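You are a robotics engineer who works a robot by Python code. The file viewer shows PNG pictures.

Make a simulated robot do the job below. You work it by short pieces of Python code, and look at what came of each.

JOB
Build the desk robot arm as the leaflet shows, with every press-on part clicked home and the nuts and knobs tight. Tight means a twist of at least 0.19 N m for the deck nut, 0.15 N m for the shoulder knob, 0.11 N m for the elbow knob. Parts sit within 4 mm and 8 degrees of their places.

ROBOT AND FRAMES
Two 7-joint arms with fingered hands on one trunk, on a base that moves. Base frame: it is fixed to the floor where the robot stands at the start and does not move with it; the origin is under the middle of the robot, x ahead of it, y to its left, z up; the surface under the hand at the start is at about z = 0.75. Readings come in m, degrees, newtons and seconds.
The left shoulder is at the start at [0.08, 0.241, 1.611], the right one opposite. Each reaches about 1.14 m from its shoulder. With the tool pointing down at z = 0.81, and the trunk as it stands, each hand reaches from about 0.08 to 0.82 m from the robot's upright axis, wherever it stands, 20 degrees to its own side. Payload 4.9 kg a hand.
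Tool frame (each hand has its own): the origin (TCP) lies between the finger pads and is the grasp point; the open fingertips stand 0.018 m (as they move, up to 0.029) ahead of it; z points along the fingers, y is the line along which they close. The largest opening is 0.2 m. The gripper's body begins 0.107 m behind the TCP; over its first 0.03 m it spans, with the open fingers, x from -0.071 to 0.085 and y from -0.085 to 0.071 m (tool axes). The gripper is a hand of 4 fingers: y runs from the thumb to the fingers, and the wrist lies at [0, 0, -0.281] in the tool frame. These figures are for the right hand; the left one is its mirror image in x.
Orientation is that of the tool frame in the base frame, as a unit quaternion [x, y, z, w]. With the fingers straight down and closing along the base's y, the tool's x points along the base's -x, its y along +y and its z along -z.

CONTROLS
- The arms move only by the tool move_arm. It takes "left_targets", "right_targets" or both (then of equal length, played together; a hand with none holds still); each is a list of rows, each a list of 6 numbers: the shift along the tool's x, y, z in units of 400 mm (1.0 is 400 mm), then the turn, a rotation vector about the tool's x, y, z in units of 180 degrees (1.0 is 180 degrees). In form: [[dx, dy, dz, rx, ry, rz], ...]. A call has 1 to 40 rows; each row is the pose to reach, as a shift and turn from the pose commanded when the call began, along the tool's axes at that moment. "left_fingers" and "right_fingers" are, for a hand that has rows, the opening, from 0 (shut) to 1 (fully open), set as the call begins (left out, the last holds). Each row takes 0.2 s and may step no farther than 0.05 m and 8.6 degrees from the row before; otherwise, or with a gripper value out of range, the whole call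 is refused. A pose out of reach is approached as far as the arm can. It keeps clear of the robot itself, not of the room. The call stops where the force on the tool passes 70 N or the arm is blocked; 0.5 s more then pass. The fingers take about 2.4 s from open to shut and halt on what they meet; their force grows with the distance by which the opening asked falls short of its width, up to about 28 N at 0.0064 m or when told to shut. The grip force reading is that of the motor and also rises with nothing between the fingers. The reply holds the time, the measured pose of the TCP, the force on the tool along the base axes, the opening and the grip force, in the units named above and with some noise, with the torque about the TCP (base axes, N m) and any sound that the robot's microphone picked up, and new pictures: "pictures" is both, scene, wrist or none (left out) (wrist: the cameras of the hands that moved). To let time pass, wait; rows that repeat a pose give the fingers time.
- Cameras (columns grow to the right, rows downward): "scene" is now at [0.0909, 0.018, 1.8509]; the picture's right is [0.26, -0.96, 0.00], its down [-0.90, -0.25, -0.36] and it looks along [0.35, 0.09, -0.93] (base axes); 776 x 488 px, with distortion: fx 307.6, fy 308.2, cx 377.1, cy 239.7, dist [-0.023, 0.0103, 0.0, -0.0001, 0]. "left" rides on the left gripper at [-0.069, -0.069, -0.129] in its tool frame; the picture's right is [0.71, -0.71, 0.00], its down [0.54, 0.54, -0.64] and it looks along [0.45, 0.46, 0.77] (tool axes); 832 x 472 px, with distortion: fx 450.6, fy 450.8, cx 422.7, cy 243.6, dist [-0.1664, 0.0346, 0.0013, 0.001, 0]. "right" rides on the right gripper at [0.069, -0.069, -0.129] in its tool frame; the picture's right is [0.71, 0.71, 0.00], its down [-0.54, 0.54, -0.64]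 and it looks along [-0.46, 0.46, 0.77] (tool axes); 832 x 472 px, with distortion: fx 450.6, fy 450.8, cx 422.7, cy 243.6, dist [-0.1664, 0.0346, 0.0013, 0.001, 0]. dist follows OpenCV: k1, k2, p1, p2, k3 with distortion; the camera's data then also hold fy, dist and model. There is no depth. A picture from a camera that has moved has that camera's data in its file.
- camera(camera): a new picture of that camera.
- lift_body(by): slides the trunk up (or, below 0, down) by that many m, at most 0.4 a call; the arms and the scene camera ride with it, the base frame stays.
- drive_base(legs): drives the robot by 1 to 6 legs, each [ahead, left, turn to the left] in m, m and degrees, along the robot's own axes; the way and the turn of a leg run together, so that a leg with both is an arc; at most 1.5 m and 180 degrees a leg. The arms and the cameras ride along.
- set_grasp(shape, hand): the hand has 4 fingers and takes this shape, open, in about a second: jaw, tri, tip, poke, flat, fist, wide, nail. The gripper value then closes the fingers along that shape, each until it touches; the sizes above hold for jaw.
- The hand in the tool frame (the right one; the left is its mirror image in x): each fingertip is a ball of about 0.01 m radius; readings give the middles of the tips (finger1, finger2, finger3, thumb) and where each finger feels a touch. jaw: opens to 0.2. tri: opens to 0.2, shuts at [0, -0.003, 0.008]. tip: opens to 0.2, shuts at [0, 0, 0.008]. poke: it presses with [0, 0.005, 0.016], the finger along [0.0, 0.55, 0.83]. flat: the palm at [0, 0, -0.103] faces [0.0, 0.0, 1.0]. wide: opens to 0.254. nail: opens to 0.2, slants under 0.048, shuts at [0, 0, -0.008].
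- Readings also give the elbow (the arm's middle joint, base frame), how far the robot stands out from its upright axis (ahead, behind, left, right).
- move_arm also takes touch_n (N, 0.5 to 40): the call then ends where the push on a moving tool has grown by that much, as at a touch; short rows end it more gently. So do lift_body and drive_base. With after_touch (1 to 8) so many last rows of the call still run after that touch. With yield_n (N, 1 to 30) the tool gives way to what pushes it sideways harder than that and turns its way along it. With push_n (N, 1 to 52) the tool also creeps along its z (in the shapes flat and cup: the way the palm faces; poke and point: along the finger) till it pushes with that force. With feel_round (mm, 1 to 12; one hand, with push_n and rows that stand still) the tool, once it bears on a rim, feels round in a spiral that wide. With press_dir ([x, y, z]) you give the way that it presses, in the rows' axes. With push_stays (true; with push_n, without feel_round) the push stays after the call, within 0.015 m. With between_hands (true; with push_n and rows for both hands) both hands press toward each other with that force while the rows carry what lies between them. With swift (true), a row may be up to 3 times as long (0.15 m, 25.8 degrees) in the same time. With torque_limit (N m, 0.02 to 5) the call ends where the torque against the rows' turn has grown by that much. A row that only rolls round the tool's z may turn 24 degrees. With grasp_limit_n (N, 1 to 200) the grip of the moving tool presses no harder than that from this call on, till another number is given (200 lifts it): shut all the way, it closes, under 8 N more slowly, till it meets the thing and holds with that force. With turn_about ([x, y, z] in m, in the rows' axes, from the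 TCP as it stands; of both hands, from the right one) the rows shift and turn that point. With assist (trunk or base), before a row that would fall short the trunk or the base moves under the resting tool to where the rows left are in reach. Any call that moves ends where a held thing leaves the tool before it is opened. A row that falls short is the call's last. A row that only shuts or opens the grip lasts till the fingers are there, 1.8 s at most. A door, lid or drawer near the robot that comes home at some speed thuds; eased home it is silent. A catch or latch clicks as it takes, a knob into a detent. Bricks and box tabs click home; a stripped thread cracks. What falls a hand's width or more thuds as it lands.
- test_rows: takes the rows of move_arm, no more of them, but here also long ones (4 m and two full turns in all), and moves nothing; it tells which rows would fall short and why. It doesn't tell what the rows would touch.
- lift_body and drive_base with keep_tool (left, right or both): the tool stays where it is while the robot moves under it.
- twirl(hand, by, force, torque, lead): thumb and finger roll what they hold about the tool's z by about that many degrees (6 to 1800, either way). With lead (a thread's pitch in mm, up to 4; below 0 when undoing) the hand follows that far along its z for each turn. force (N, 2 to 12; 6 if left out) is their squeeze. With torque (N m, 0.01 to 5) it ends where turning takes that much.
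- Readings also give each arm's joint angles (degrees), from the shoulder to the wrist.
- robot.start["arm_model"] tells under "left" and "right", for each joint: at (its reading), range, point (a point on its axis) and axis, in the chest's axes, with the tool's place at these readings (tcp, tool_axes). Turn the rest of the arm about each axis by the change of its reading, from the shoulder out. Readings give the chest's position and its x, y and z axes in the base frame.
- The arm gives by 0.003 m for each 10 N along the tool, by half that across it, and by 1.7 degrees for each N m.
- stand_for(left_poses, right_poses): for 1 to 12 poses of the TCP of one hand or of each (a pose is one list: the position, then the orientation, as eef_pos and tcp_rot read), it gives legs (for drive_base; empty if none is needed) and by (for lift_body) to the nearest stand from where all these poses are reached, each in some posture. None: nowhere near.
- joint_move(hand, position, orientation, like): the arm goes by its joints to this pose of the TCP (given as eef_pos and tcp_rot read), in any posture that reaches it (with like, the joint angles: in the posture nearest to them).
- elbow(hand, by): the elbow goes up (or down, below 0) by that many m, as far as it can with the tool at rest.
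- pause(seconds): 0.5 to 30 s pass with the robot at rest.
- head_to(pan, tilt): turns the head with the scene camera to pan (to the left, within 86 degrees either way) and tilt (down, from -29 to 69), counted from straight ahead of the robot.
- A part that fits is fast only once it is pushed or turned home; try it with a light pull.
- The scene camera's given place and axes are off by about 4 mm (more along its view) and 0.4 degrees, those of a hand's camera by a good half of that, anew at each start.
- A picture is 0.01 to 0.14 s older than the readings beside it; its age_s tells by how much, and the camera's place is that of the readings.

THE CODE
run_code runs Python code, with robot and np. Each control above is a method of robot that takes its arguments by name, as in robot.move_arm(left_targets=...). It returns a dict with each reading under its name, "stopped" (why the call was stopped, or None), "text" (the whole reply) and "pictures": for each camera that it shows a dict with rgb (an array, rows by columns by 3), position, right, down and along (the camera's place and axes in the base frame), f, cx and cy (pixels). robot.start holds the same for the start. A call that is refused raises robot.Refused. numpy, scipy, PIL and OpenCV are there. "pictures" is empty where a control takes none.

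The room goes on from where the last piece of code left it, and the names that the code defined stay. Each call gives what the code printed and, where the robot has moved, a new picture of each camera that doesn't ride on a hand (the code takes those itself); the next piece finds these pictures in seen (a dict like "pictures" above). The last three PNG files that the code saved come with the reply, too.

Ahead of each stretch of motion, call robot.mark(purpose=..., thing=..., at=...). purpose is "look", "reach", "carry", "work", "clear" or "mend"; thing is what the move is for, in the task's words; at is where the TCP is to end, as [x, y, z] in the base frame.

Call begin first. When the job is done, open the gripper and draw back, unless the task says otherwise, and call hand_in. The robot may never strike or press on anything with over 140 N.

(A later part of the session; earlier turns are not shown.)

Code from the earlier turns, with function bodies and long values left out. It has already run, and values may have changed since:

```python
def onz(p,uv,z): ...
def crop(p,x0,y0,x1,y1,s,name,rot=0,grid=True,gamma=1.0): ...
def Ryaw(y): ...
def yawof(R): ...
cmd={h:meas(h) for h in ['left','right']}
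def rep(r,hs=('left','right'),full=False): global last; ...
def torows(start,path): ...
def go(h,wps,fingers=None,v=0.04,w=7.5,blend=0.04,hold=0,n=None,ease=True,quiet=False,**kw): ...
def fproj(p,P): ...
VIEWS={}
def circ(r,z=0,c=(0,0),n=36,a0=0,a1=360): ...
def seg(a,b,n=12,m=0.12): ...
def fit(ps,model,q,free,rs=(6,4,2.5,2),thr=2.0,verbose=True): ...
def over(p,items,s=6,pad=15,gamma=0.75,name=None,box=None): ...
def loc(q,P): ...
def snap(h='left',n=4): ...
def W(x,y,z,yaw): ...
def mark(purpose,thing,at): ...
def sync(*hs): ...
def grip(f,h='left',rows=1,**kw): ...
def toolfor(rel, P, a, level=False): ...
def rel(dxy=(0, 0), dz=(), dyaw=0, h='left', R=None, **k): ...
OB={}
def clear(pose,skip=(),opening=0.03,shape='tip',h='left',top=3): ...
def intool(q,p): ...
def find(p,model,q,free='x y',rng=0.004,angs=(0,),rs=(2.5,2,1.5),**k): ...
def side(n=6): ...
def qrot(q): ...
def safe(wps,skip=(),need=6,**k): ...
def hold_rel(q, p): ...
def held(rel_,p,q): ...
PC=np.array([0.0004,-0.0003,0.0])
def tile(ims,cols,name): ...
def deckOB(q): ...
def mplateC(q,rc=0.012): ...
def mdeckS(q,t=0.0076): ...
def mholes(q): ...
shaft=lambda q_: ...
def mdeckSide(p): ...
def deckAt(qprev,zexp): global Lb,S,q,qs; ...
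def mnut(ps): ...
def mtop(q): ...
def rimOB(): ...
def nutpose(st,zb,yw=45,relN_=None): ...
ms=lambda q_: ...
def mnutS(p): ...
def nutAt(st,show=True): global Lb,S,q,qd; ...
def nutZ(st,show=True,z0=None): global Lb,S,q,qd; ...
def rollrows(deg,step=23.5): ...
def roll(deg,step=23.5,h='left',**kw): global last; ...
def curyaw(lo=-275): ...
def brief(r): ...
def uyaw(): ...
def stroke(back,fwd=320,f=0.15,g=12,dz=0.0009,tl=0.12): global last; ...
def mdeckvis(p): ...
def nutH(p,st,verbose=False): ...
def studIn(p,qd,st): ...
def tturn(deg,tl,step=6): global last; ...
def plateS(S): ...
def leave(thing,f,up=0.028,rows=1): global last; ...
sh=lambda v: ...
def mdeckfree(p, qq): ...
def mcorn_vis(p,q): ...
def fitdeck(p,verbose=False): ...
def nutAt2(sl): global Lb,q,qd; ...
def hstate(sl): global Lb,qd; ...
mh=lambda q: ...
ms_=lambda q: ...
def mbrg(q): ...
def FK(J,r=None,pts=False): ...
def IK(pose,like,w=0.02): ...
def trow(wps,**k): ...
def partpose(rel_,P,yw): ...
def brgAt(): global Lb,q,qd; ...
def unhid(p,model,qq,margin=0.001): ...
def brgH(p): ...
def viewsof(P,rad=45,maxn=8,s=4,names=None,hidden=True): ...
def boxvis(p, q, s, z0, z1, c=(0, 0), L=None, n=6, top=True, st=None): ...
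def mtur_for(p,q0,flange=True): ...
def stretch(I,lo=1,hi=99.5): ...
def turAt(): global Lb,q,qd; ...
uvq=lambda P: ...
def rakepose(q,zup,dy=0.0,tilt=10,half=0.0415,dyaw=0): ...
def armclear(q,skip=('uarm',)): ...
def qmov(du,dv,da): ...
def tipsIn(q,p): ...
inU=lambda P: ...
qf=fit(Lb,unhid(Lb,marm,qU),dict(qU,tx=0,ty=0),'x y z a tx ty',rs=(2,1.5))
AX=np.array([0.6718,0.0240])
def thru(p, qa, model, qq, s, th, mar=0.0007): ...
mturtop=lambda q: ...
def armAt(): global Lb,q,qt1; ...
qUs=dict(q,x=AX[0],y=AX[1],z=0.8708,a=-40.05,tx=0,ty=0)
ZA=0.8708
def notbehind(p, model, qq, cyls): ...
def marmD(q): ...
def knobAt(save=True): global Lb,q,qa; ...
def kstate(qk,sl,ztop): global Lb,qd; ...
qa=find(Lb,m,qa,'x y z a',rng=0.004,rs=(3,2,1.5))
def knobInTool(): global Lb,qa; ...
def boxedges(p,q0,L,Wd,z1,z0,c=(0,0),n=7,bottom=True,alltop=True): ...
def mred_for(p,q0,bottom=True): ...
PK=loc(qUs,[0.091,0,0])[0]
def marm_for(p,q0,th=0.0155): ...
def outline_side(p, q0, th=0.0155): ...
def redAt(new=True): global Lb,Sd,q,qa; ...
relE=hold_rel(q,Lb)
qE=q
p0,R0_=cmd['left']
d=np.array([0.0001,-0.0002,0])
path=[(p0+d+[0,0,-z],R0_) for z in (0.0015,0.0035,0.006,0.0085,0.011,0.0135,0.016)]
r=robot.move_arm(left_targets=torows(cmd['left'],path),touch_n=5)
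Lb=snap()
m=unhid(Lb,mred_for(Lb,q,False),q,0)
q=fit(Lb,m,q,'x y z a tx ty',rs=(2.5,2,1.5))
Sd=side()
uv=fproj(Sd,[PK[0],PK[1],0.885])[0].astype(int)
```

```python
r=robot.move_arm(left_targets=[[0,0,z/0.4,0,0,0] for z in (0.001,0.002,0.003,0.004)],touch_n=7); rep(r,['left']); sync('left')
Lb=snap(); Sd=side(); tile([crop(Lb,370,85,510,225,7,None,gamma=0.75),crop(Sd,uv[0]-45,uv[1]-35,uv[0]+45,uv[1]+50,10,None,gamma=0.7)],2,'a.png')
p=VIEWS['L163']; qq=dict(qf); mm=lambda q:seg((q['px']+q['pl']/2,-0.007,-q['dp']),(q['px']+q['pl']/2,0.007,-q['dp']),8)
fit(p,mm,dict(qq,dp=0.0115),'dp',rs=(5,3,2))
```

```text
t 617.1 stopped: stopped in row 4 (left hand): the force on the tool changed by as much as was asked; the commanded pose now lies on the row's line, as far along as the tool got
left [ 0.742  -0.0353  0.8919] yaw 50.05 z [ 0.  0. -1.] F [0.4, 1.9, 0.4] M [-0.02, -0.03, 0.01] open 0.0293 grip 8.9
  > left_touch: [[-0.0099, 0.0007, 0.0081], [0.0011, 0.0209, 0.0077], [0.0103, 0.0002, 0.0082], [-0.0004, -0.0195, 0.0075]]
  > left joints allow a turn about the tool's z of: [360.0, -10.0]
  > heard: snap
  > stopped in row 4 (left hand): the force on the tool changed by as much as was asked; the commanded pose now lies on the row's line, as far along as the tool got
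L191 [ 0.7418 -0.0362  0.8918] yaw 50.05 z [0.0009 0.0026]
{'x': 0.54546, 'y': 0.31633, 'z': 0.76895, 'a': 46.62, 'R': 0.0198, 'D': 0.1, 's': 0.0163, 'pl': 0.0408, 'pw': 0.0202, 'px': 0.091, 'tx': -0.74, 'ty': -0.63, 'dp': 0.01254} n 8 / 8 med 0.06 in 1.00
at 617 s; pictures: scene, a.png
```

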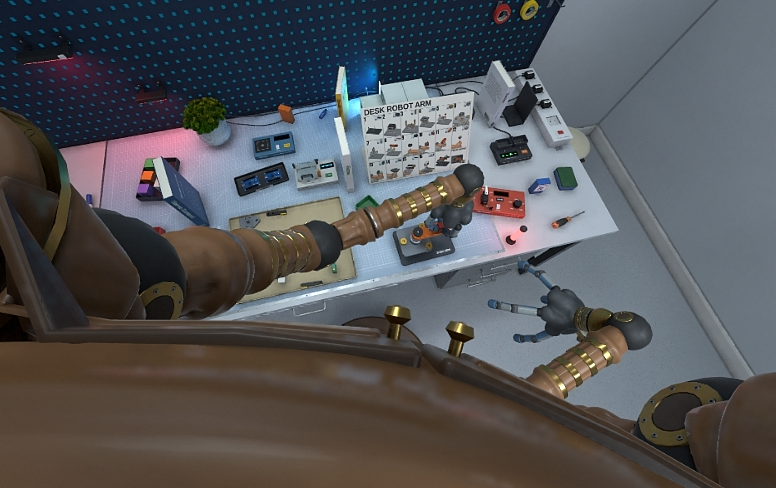

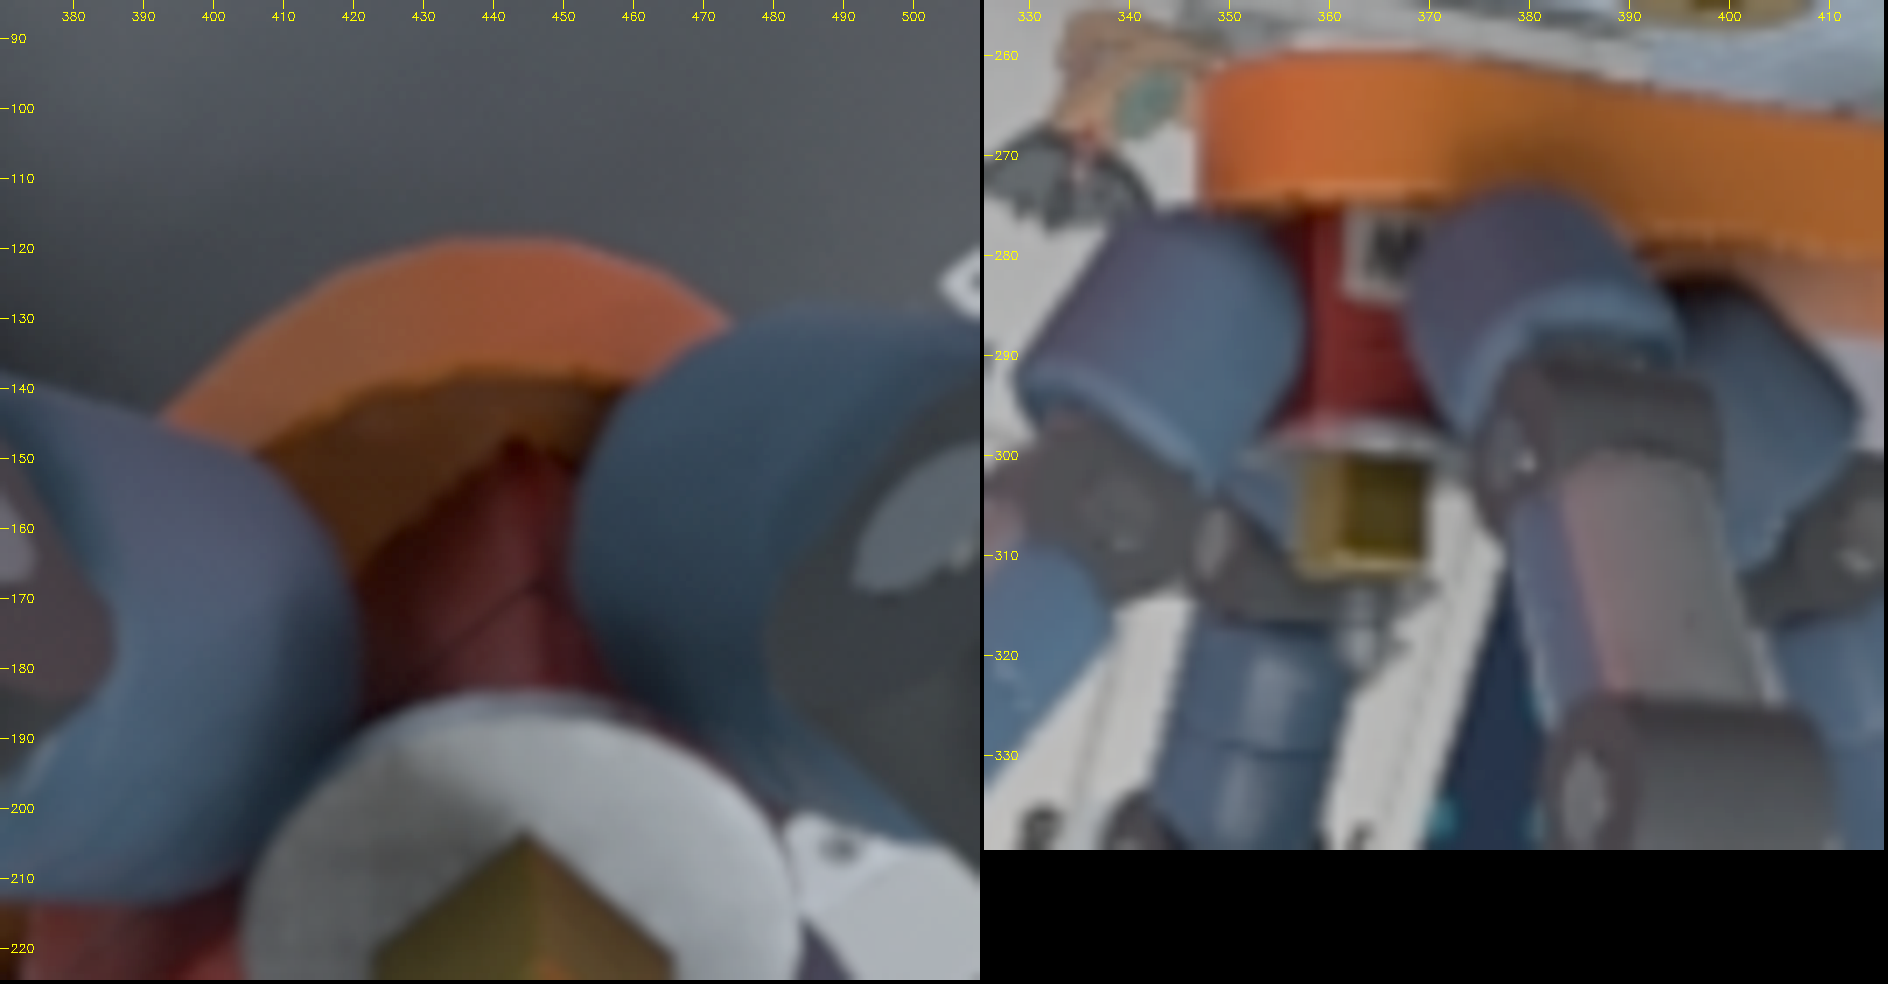

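```python
qEs=dict(qE,x=PK[0],y=PK[1],z=ZA-0.0122+0.035,a=-40.05,tx=0,ty=0); SH=loc(qEs,[qEs['o'],0,0])[0]; print(SH)
OB['red']=np.array([[*loc(qEs,[x,0,0])[0][:2],0.0125,qEs['z']] for x in np.linspace(-0.011,0.011,4)]+[[*SH[:2],0.0145,qEs['z']+0.002],[*SH[:2],0.0073,qEs['z']+0.015],[*SH[:2],0.003,qEs['z']+0.026]])
p=VIEWS['L145']; z=0.766
h=onz(p,(483.5,382),z); pc=onz(p,(491,324),z); a=np.degrees(np.arctan2(*(pc-h)[1::-1])); print(h,pc,a,np.linalg.norm(pc-h),np.linalg.norm(onz(p,(459.5,345),z)-onz(p,(516,345),z)))
qF=dict(x=h[0],y=h[1],z=z,a=a,R=0.0165,D=0.062,s=0.0105,pl=0.030,pw=0.0145,px=np.linalg.norm(pc-h))
qF=fit(p,marmD,qF,'x y a R D s pl pw px',rs=(6,4,3,2,1.5))
ims=[over(p,[(marmD,qF)],s=6,pad=20)]
ps=[VIEWS[n] for n in ('L145','L153','L128')]
for p in ps[1:]:
    m=unhid(p,marmD,qF); q=find(p,m,qF,'x y a',rng=0.005,rs=(3,2)); ims.append(over(p,[(m,q)],s=5,pad=20))
tile(ims,3,'a.png')
p=VIEWS['L145']; mb=lambda q:circ(q['R'],-q['th'],(q['D'],0),10,-60,50); fit(p,mb,dict(qF,th=0.013),'th',rs=(5,3,2))
mm=lambda q:seg((q['px']-q['pl']/2,-0.005,-q['dp']),(q['px']-q['pl']/2,0.005,-q['dp']),8); fit(p,mm,dict(qF,dp=0.010),'dp',rs=(4,3,2))
```

```text
[ 0.7487 -0.0406  0.8936]
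[0.3476 0.5264 0.766 ] [0.2929 0.5053 0.766 ] -158.9139968886396 0.05864750475584997 0.03341992210831183
{'x': 0.34682, 'y': 0.52613, 'z': 0.766, 'a': -158.67, 'R': 0.01697, 'D': 0.06533, 's': 0.01119, 'pl': 0.03016, 'pw': 0.01584, 'px': 0.05848} n 136 / 136 med 0.18 in 0.92
{'x': 0.34699, 'y': 0.52782, 'z': 0.766, 'a': -158.78, 'R': 0.01697, 'D': 0.06533, 's': 0.01119, 'pl': 0.03016, 'pw': 0.01584, 'px': 0.05848} n 72 / 73 med 0.22 in 0.88
{'x': 0.34837, 'y': 0.5276, 'z': 0.766, 'a': -158.45, 'R': 0.01697, 'D': 0.06533, 's': 0.01119, 'pl': 0.03016, 'pw': 0.01584, 'px': 0.05848} n 70 / 70 med 0.20 in 0.96
{'x': 0.34682, 'y': 0.52613, 'z': 0.766, 'a': -158.67, 'R': 0.01697, 'D': 0.06533, 's': 0.01119, 'pl': 0.03016, 'pw': 0.01584, 'px': 0.05848, 'th': 0.01244} n 10 / 10 med 0.12 in 1.00
{'x': 0.34682, 'y': 0.52613, 'z': 0.766, 'a': -158.67, 'R': 0.01697, 'D': 0.06533, 's': 0.01119, 'pl': 0.03016, 'pw': 0.01584, 'px': 0.05848, 'dp': 0.00876} n 8 / 8 med 0.06 in 1.00
at 617 s; pictures: a.png
```

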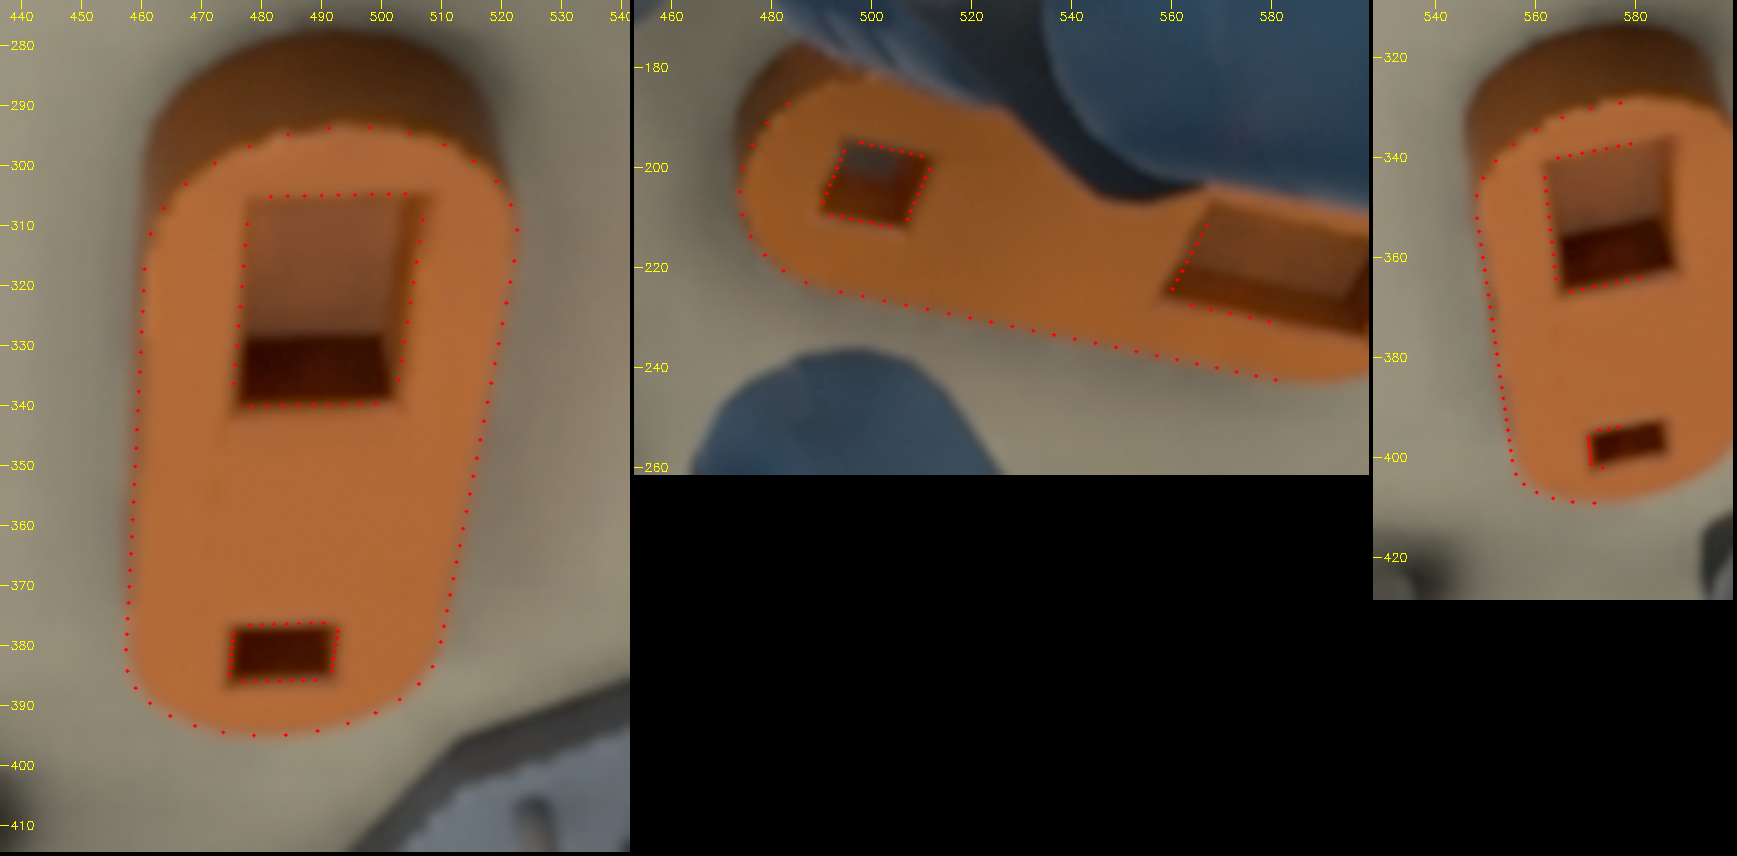

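```python
qF=dict(qF,x=0.3472,y=0.5270,z=0.766,a=-158.65,tx=0,ty=0); CF=0.031
OB['fore']=np.array([[*loc(qF,[x,0,0])[0][:2],0.017,0.766] for x in np.linspace(0,0.065,8)])
p=VIEWS['L145']; pal=onz(p,[(494,428),(572,377),(590,402),(512,398)],0.759); OB['palm']=np.vstack([OB['palm'],[[*x[:2],0.004,0.760] for x in pal],[[*((pal[1]*k+pal[3]*(1-k))[:2]),0.004,0.76] for k in (0.25,0.5,0.75)]])
R=Ryaw(qF['a']+45); g=loc(qF,[CF,0,0])[0]-R.apply(PC); print(clear((np.array([g[0],g[1],0.774]),R),(),0.071,'jaw',top=4))
u=leave('elbow servo',0.26,up=0.055)
mark('reach','forearm',[g[0],g[1],0.774])
wps=[u,W(0.62,0.10,0.95,5),W(0.44,0.36,0.89,-80),(np.array([g[0]+0.005,g[1]-0.008,0.835]),R),(np.array([g[0],g[1],0.795]),R)]
safe(wps,('red','uarm'),opening=0.071,shape='jaw',blend=0.025); n,tr=trow(wps,w=8.3,blend=0.025); print(n,tr)
if 'every row' in tr:
    r=go('left',wps,fingers=0.355,v=0.04,w=8.3,blend=0.025); print(r['left_joint angles'])
    La=snap(); m=unhid(La,marmD,qF); q=find(La,m,qF,'x y a',rng=0.005,rs=(3,2)); q=fit(La,m,q,'x y z a',rs=(2,1.5)); print(tipsIn(q,La))
    over(La,[(m,q)],s=2,box=(0,0,832,472),name='a.png')
```

```text
[(4, 'fore'), (6, 'palm'), (29, 'rim'), (63, 'greenbook')]
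clearance [(11, 'knobK'), (15, 'fore'), (22, 'palm'), (23, 'turret')]
25 every row is in reach
t 624.7 stopped: None
left [0.3188 0.5164 0.7932] yaw -113.41 z [-0.0044 -0.0005 -1.    ] F [-0.6, 0.3, 0.1] M [0.0, 0.01, -0.03] open 0.0709 grip 0.0
  > left joints allow a turn about the tool's z of: [80.0, -260.0]
[39.3, -2.9, 8.7, 85.9, 0.3, -83.2, -91.5]
L192 [0.3206 0.5157 0.7947] yaw -113.49 z [-0.0044 -0.0009]
{'x': 0.34946, 'y': 0.52786, 'z': 0.766, 'a': -158.82, 'R': 0.01697, 'D': 0.06533, 's': 0.01119, 'pl': 0.03016, 'pw': 0.01584, 'px': 0.05848, 'tx': 0, 'ty': 0} n 136 / 136 med 0.42 in 0.76
{'x': 0.3498, 'y': 0.52803, 'z': 0.76541, 'a': -158.84, 'R': 0.01697, 'D': 0.06533, 's': 0.01119, 'pl': 0.03016, 'pw': 0.01584, 'px': 0.05848, 'tx': 0, 'ty': 0} n 130 / 136 med 0.38 in 0.84
[[ 63.5  32.4  21.3]
 [ -0.5  32.4  19.8]
 [ -0.8 -32.1  21.1]
 [ 64.5 -30.9  21.2]]
at 625 s; pictures: scene, a.png
```

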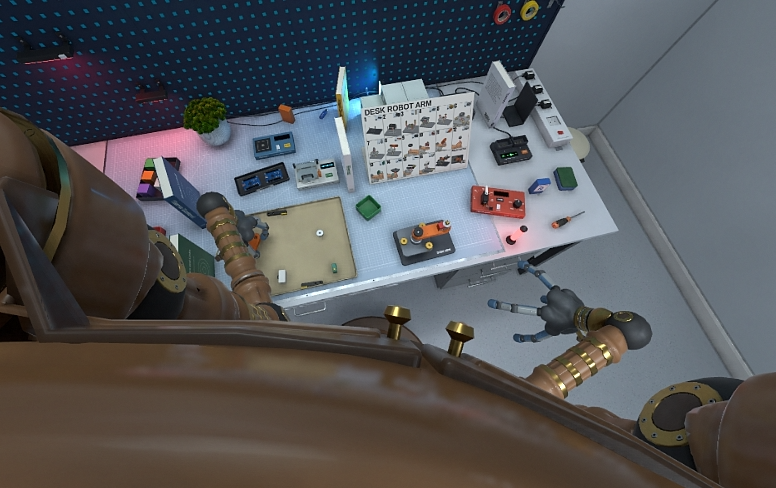

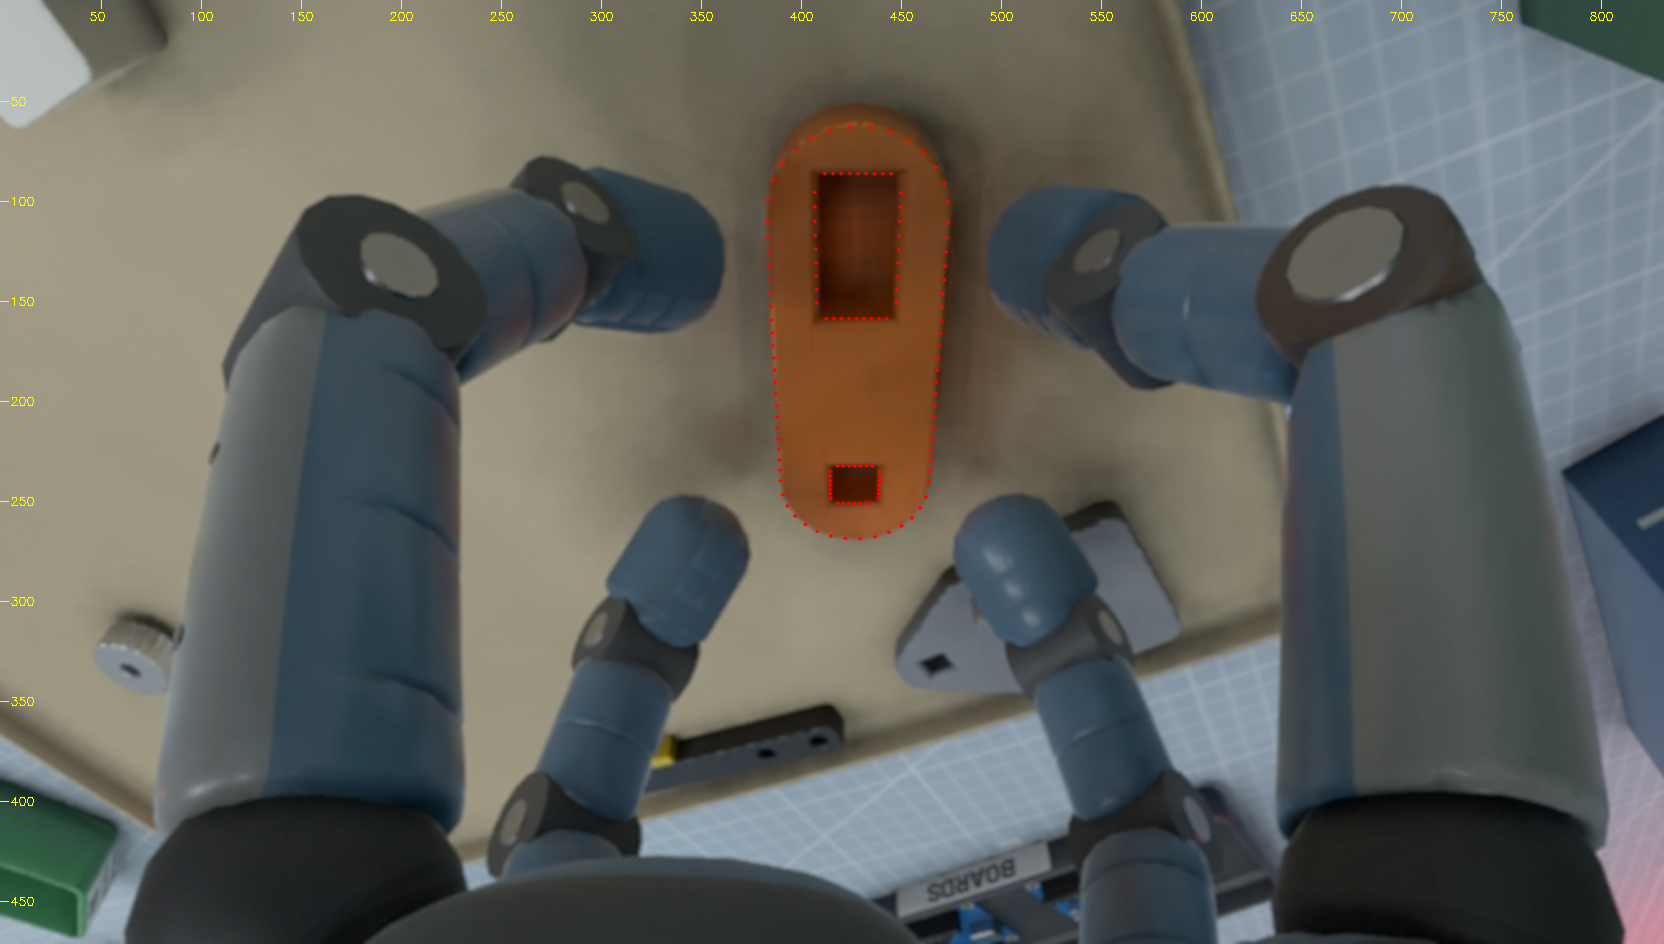

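```python
qF=q; sync('left'); p0,R0_=cmd['left']; d=qrot(qF).apply([0.0,-0.0004,0])
path=[(p0+d+[0,0,-z],R0_) for z in (0.004,0.009,0.014,0.018,0.021,0.0235)]
r=robot.move_arm(left_targets=torows(cmd['left'],path),touch_n=2.0); rep(r,['left']); sync('left')
Lb=snap(); m=unhid(Lb,marmD,qF); q=find(Lb,m,qF,'x y a',rng=0.003,rs=(3,2)); q=fit(Lb,m,q,'x y z a',rs=(2,1.5)); T=tipsIn(q,Lb); print(T); qF=q; LF0=Lb
if abs(T[:,1].mean())<2 and T[:,2].mean()<0.5:
    r=robot.move_arm(left_targets=[[0,0,-0.0003/0.4,0,0,0]],left_fingers=0.0,grasp_limit_n=10); rep(r,['left'])
    if r['left_grip_force']<6: r=grip(0,grasp_limit_n=10); last=r
    Lc=snap(); m=unhid(Lc,marmD,qF); q=find(Lc,m,qF,'x y a',rng=0.004,angs=(-2,0,2),rs=(3,2)); q=fit(Lc,m,q,'x y z a tx ty',rs=(2,1.5)); print(tipsIn(q,Lc))
    over(Lc,[(m,q)],s=3,box=(280,40,580,340),name='a.png')
```

```text
t 626.4 stopped: stopped in row 6 (left hand): the force on the tool changed by as much as was asked; the commanded pose now lies on the row's line, as far along as the tool got
left [0.3195 0.5167 0.7742] yaw -113.41 z [-0.0028  0.0006 -1.    ] F [-0.4, -0.1, -0.9] M [-0.03, 0.01, 0.0] open 0.0713 grip 0.0
  > left joints allow a turn about the tool's z of: [80.0, -260.0]
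  > stopped in row 6 (left hand): the force on the tool changed by as much as was asked; the commanded pose now lies on the row's line, as far along as the tool got
L193 [0.3201 0.5174 0.7758] yaw -113.43 z [-0.0022 -0.0006]
{'x': 0.34937, 'y': 0.52808, 'z': 0.76541, 'a': -158.98, 'R': 0.01697, 'D': 0.06533, 's': 0.01119, 'pl': 0.03016, 'pw': 0.01584, 'px': 0.05848, 'tx': 0, 'ty': 0} n 131 / 136 med 0.51 in 0.72
{'x': 0.34897, 'y': 0.52796, 'z': 0.76611, 'a': -158.89, 'R': 0.01697, 'D': 0.06533, 's': 0.01119, 'pl': 0.03016, 'pw': 0.01584, 'px': 0.05848, 'tx': 0, 'ty': 0} n 124 / 136 med 0.42 in 0.78
[[ 62.4  31.    1.6]
 [ -1.5  30.5   1.3]
 [ -1.7 -33.7   1.6]
 [ 63.5 -32.4   1.6]]
at 626 s; pictures: scene
```

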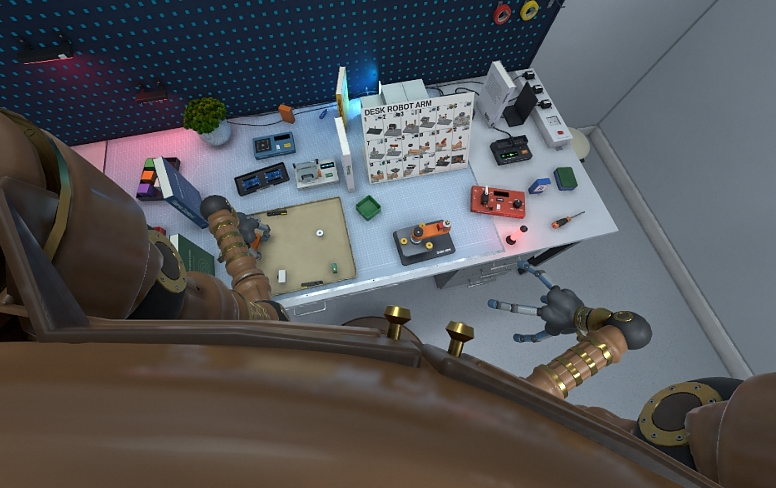

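```python
p0,R0_=cmd['left']; d=qrot(qF).apply([0.0005,0.0011,-0.0016])
r=robot.move_arm(left_targets=torows(cmd['left'],[(p0+d,R0_)])); rep(r,['left'])
r=grip(0,grasp_limit_n=8); last=r
if r['left_grip_force']<5: r=grip(0,grasp_limit_n=8); last=r
print(r['left_fingertips'])
Lc=snap(); m=unhid(Lc,marmD,qF); q=find(Lc,m,qF,'x y a',rng=0.004,angs=(-2,0,2),rs=(3,2)); q=fit(Lc,m,q,'x y z a tx ty',rs=(2,1.5)); print(tipsIn(q,Lc))
over(Lc,[(m,q)],s=3,box=(280,40,580,340),name='a.png')
```

```text
t 626.9 stopped: None
left [0.3197 0.5145 0.7742] yaw -113.41 z [-0.0011  0.0017 -1.    ] F [-1.0, 1.5, 2.4] M [0.06, -0.06, 0.02] open 0.0719 grip 0.0
  > left_touch: [-, [-0.0018, 0.0452, 0.0184], [0.0439, 0.0017, 0.0206], -]
  > left joints allow a turn about the tool's z of: [80.0, -260.0]
t 628.2 stopped: None
left [0.319  0.5153 0.7713] yaw -113.41 z [-0.0011  0.0017 -1.    ] F [0.2, -0.3, 1.5] M [-0.02, 0.02, 0.0] open 0.0511 grip 7.7
  > left_mean force: [0.31, 0.42, 3.08]
  > left_touch: [[-0.0293, -0.0047, 0.0074], [0.0047, 0.0275, 0.0068], [0.0291, 0.0049, 0.0072], [-0.0056, -0.0293, 0.0094]]
  > right_mean force: [-0.04, 0.1, 0.12]
  > left joints allow a turn about the tool's z of: [80.0, -260.0]
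[[-0.0341, 0.0007, 0.0068], [-0.0015, 0.0346, 0.0066], [0.035, -0.0006, 0.0066], [0.0003, -0.0338, 0.0079]]
L194 [0.3201 0.5151 0.7727] yaw -113.40 z [-0.0023 -0.0004]
{'x': 0.3472, 'y': 0.5266, 'z': 0.76611, 'a': -157.32, 'R': 0.01697, 'D': 0.06533, 's': 0.01119, 'pl': 0.03016, 'pw': 0.01584, 'px': 0.05848, 'tx': 0, 'ty': 0} n 116 / 123 med 0.86 in 0.42
{'x': 0.3483, 'y': 0.52716, 'z': 0.76406, 'a': -157.27, 'R': 0.01697, 'D': 0.06533, 's': 0.01119, 'pl': 0.03016, 'pw': 0.01584, 'px': 0.05848, 'tx': 0.88, 'ty': -0.47} n 104 / 123 med 0.32 in 0.78
[[ 54.7  23.9   2.9]
 [  7.7  25.7   2.3]
 [  5.8 -25.    1.8]
 [ 53.8 -24.8   1.2]]
at 628 s; pictures: scene, a.png
```

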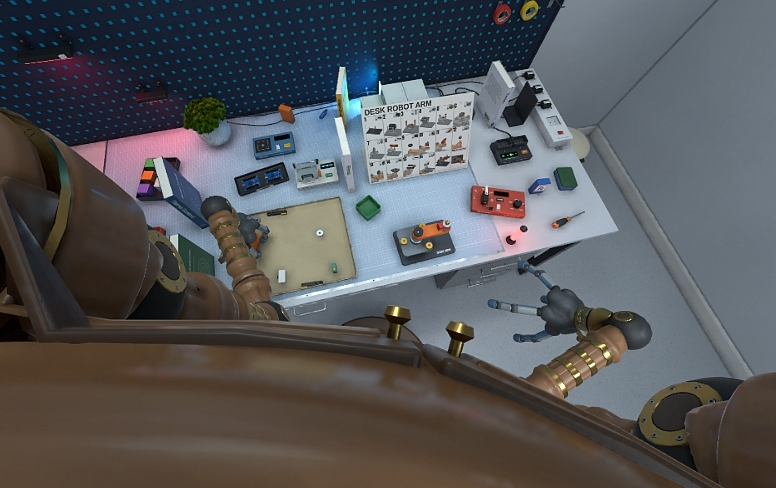

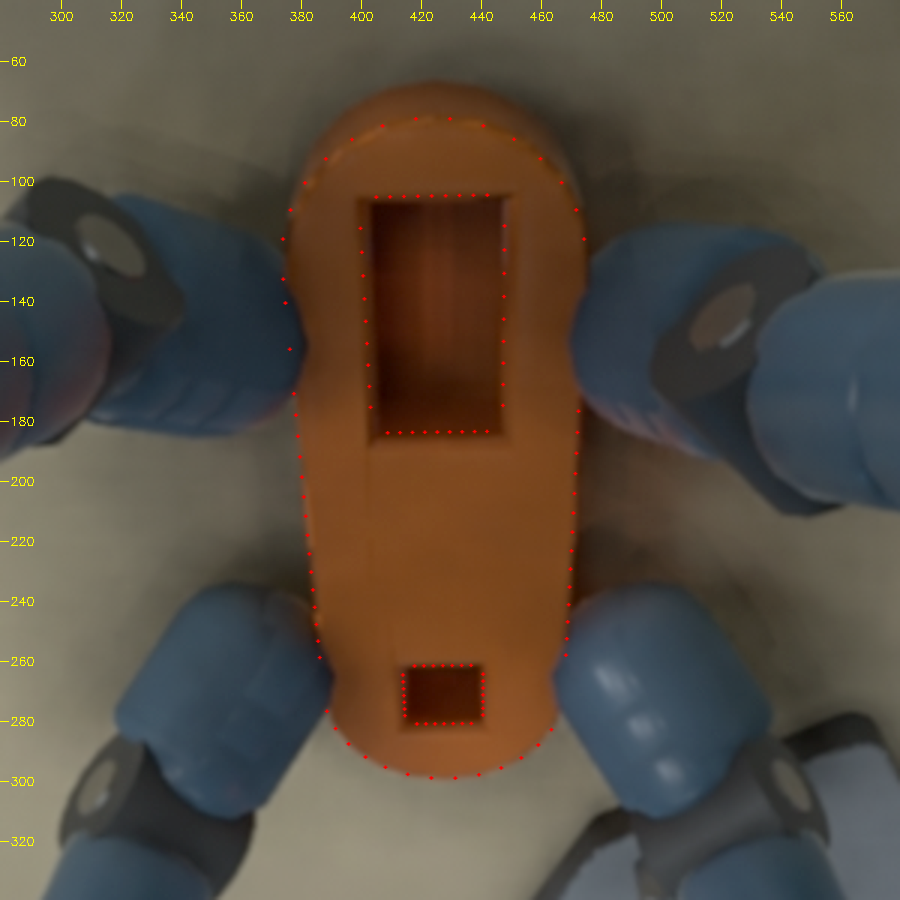

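```python
relF=hold_rel(q,Lc); qF=q; print(relF[0]*1000)
mark('carry','forearm',[0.729,-0.064,0.915]); sync('left'); r=rel(dz=[0.011],v=0.005)
Ld=snap(); q=held(relF,Ld,qF); m=unhid(Ld,marmD,q); q=fit(Ld,m,q,'x y z a tx ty',rs=(4,3,2,1.5)); print(intool(q,Ld)*1000,tipsIn(q,Ld))
over(Ld,[(m,q)],s=3,box=(280,40,580,340),name='a.png')
```

```text
[22.2999 21.1005  8.5499]
t 629.6 stopped: None
left [0.3181 0.5162 0.7833] yaw -113.41 z [-0.0028  0.0006 -1.    ] F [-0.4, -1.0, -0.5] M [-0.02, 0.01, 0.0] open 0.0524 grip 7.9
  > left_touch: [[-0.0284, -0.0034, 0.0111], [0.0029, 0.0276, 0.0077], [0.0275, 0.0028, 0.006], [-0.0051, -0.0277, 0.0067]]
  > left joints allow a turn about the tool's z of: [80.0, -260.0]
L195 [0.3199 0.514  0.7845] yaw -113.42 z [-0.0026 -0.0021]
{'x': 0.34901, 'y': 0.52618, 'z': 0.77713, 'a': -157.25, 'R': 0.01697, 'D': 0.06533, 's': 0.01119, 'pl': 0.03016, 'pw': 0.01584, 'px': 0.05848, 'tx': 1.21, 'ty': -1.48} n 85 / 120 med 0.28 in 0.87
[22.7554 21.9284  7.2564] [[ 52.2  23.3   2.6]
 [ 10.5  22.    2. ]
 [  9.2 -23.6   1. ]
 [ 54.3 -24.3   1.5]]
at 630 s; pictures: scene, a.png
```

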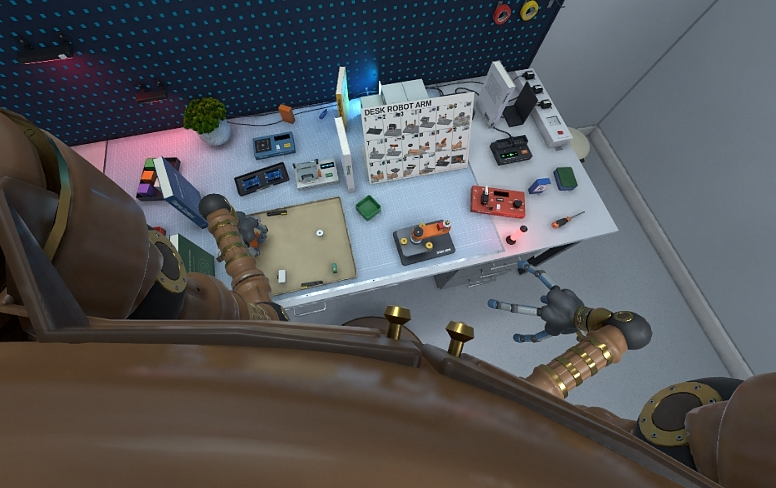

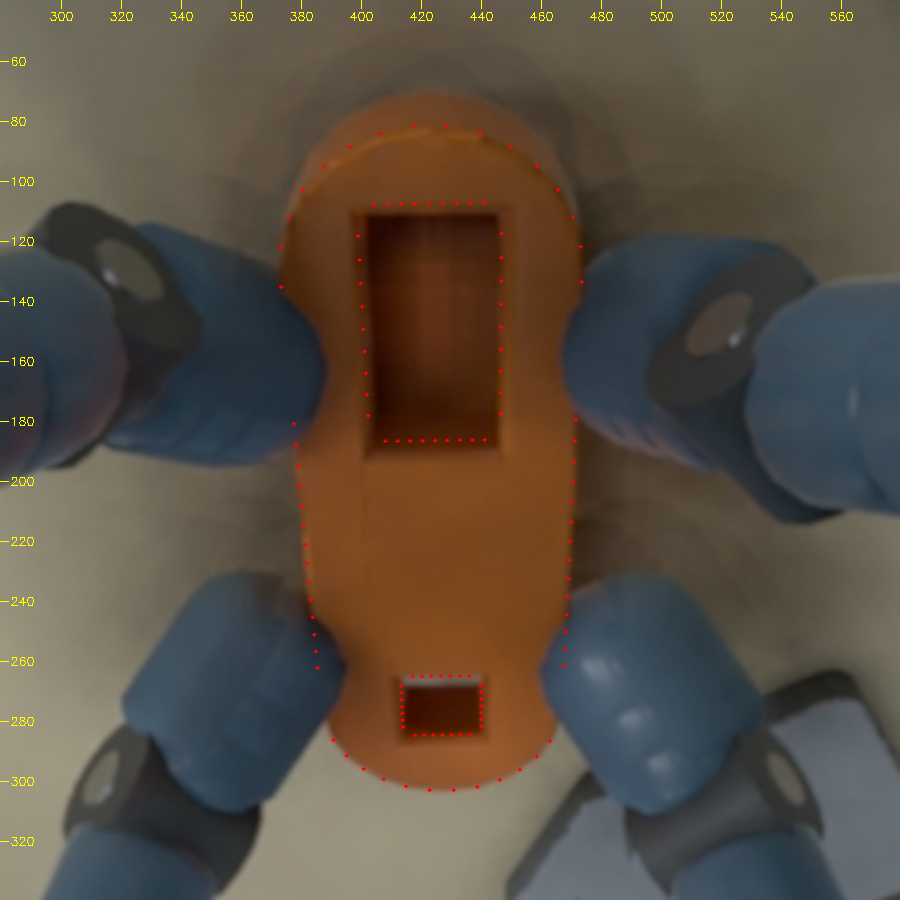

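```python
relF=hold_rel(q,Ld); qF=q
r=rel((0.004,-0.004),dz=[0.025],v=0.006); print(r['left_fingertips'])
Le=snap(); q=held(relF,Le,qF); m=unhid(Le,marmD,q); q=fit(Le,m,q,'x y z a tx ty',rs=(3,2,1.5)); print(intool(q,Le)*1000,tipsIn(q,Le))
tile([crop(Ld,340,60,510,320,4,None,gamma=0.7),crop(Le,340,60,510,320,4,None,gamma=0.7)],2,'a.png')
```

```text
t 631.6 stopped: None
left [0.3229 0.5113 0.8078] yaw -113.41 z [-0.0033 -0.0022 -1.    ] F [-0.5, -0.4, -0.1] M [-0.02, -0.01, 0.03] open 0.0502 grip 7.8
  > left_touch: [[-0.0274, -0.0028, 0.0089], [0.0032, 0.027, 0.0089], [0.0269, 0.003, 0.0065], [-0.0053, -0.0283, 0.0063]]
  > left joints allow a turn about the tool's z of: [80.0, -260.0]
[[-0.0309, 0.0013, 0.0073], [-0.0005, 0.0308, 0.0059], [0.032, -0.0012, 0.0063], [0.0, -0.0329, 0.0074]]
L196 [0.3237 0.5105 0.8098] yaw -113.45 z [-0.0028 -0.0007]
{'x': 0.3532, 'y': 0.52306, 'z': 0.8021, 'a': -157.07, 'R': 0.01697, 'D': 0.06533, 's': 0.01119, 'pl': 0.03016, 'pw': 0.01584, 'px': 0.05848, 'tx': 0.58, 'ty': -0.53} n 101 / 117 med 0.35 in 0.72
[23.3394 22.1033  7.6302] [[ 53.5  21.9   1.3]
 [ 11.1  22.2   2. ]
 [  9.7 -23.3   1.4]
 [ 54.7 -24.2   0.9]]
at 632 s; pictures: scene, a.png
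```

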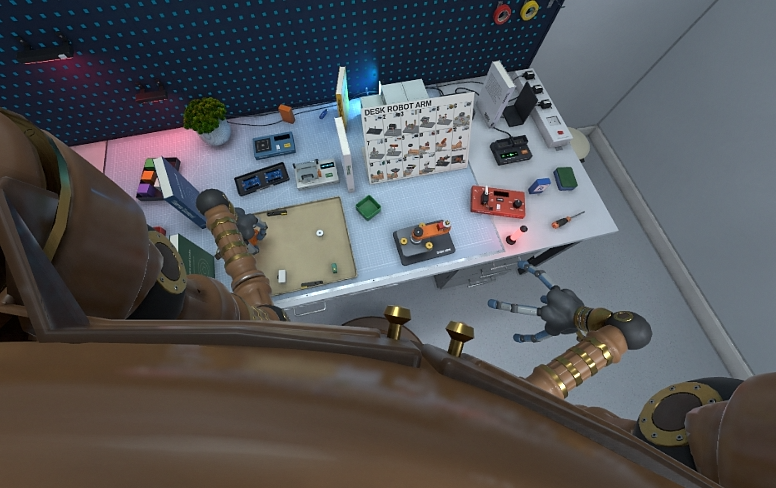

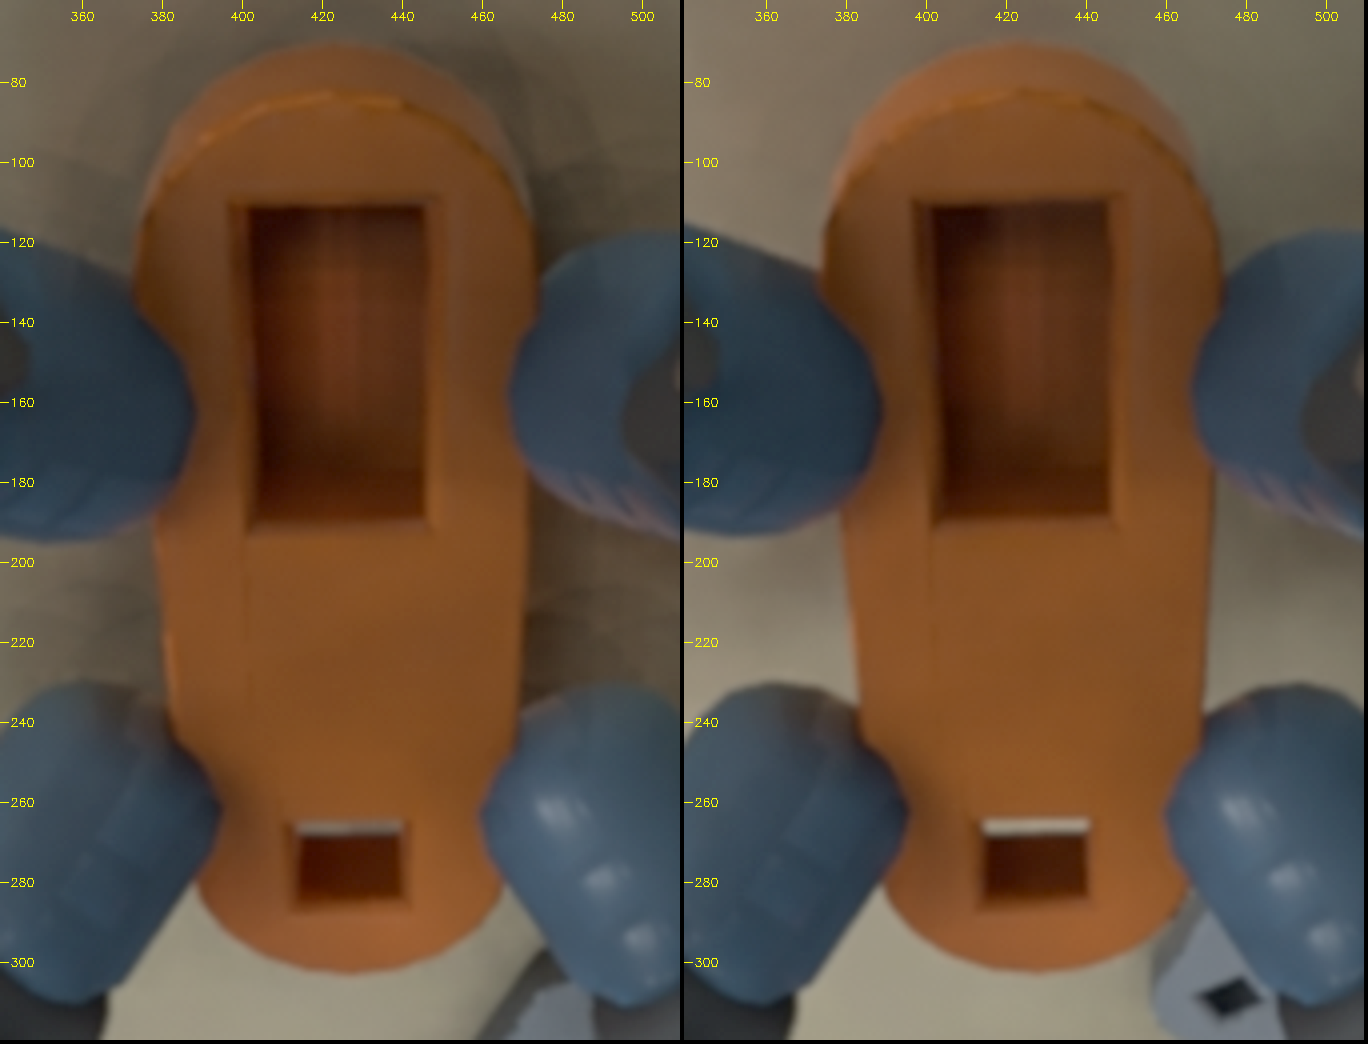

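```python
relF=hold_rel(q,Le); qF=q; OB.pop('fore'); AF=-130.05
H=toolfor(relF,[SH[0],SH[1],qEs['z']+0.0256+0.0125+0.006],AF); print(H[0],yawof(H[1])); sync('left'); p0,R0_=cmd['left']
wps=[(p0+[0.04,-0.05,0.06],R0_),W(0.56,0.16,0.95,-98),(H[0]+[-0.02,0.025,0.025],H[1]),H]
safe(wps,(),opening=0.052,shape='jaw',blend=0.04); n,tr=trow(wps,v=0.028,blend=0.04); print(n,tr)
if 'every row' in tr:
    r=go('left',wps,v=0.028,blend=0.04); print(r['left_joint angles'])
    Lb=snap(); q=held(relF,Lb,qF); m=unhid(Lb,marmD,q); q=fit(Lb,m,q,'x y z a tx ty',rs=(3,2,1.5)); print(intool(q,Lb)*1000)
    Sd=side(); uv=fproj(Sd,[SH[0],SH[1],0.915])[0].astype(int)
    tile([over(Lb,[(m,q),(marm_for(Lb,qUs),qUs)],s=3,box=(280,40,680,340)),over(Sd,[(marm_for(Sd,q,0.0125),q),(mred_for(Sd,qEs,False),qEs)],s=7,box=(uv[0]-45,uv[1]-50,uv[0]+75,uv[1]+55))],2,'a.png')
```

```text
[ 0.728  -0.0653  0.9453] -86.43851205940489
clearance [(18, 'red'), (42, 'palm'), (56, 'uarm'), (57, 'knobK')]
29 every row is in reach
t 638.6 stopped: None
left [ 0.7248 -0.0655  0.9459] yaw -86.68 z [ 0.0028  0.0001 -1.    ] F [0.0, -0.2, -0.2] M [0.0, 0.02, -0.02] open 0.051 grip 8.4
  > left_touch: [[-0.0282, -0.0026, 0.0085], [0.0031, 0.0279, 0.0082], [0.0279, 0.0034, 0.0066], [-0.0053, -0.0263, 0.0067]]
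  > left joints allow a turn about the tool's z of: [240.0, -150.0]
[-6.1, 22.0, -44.9, 82.2, 15.4, -97.7, 34.2]
L197 [ 0.7245 -0.0655  0.9458] yaw -86.76 z [ 0.002  -0.0011]
{'x': 0.74563, 'y': -0.04108, 'z': 0.93824, 'a': -130.42, 'R': 0.01697, 'D': 0.06533, 's': 0.01119, 'pl': 0.03016, 'pw': 0.01584, 'px': 0.05848, 'tx': 0.25, 'ty': -0.87} n 102 / 120 med 0.27 in 0.85
[23.235  22.4251  7.5278]
at 639 s; pictures: scene, a.png
```

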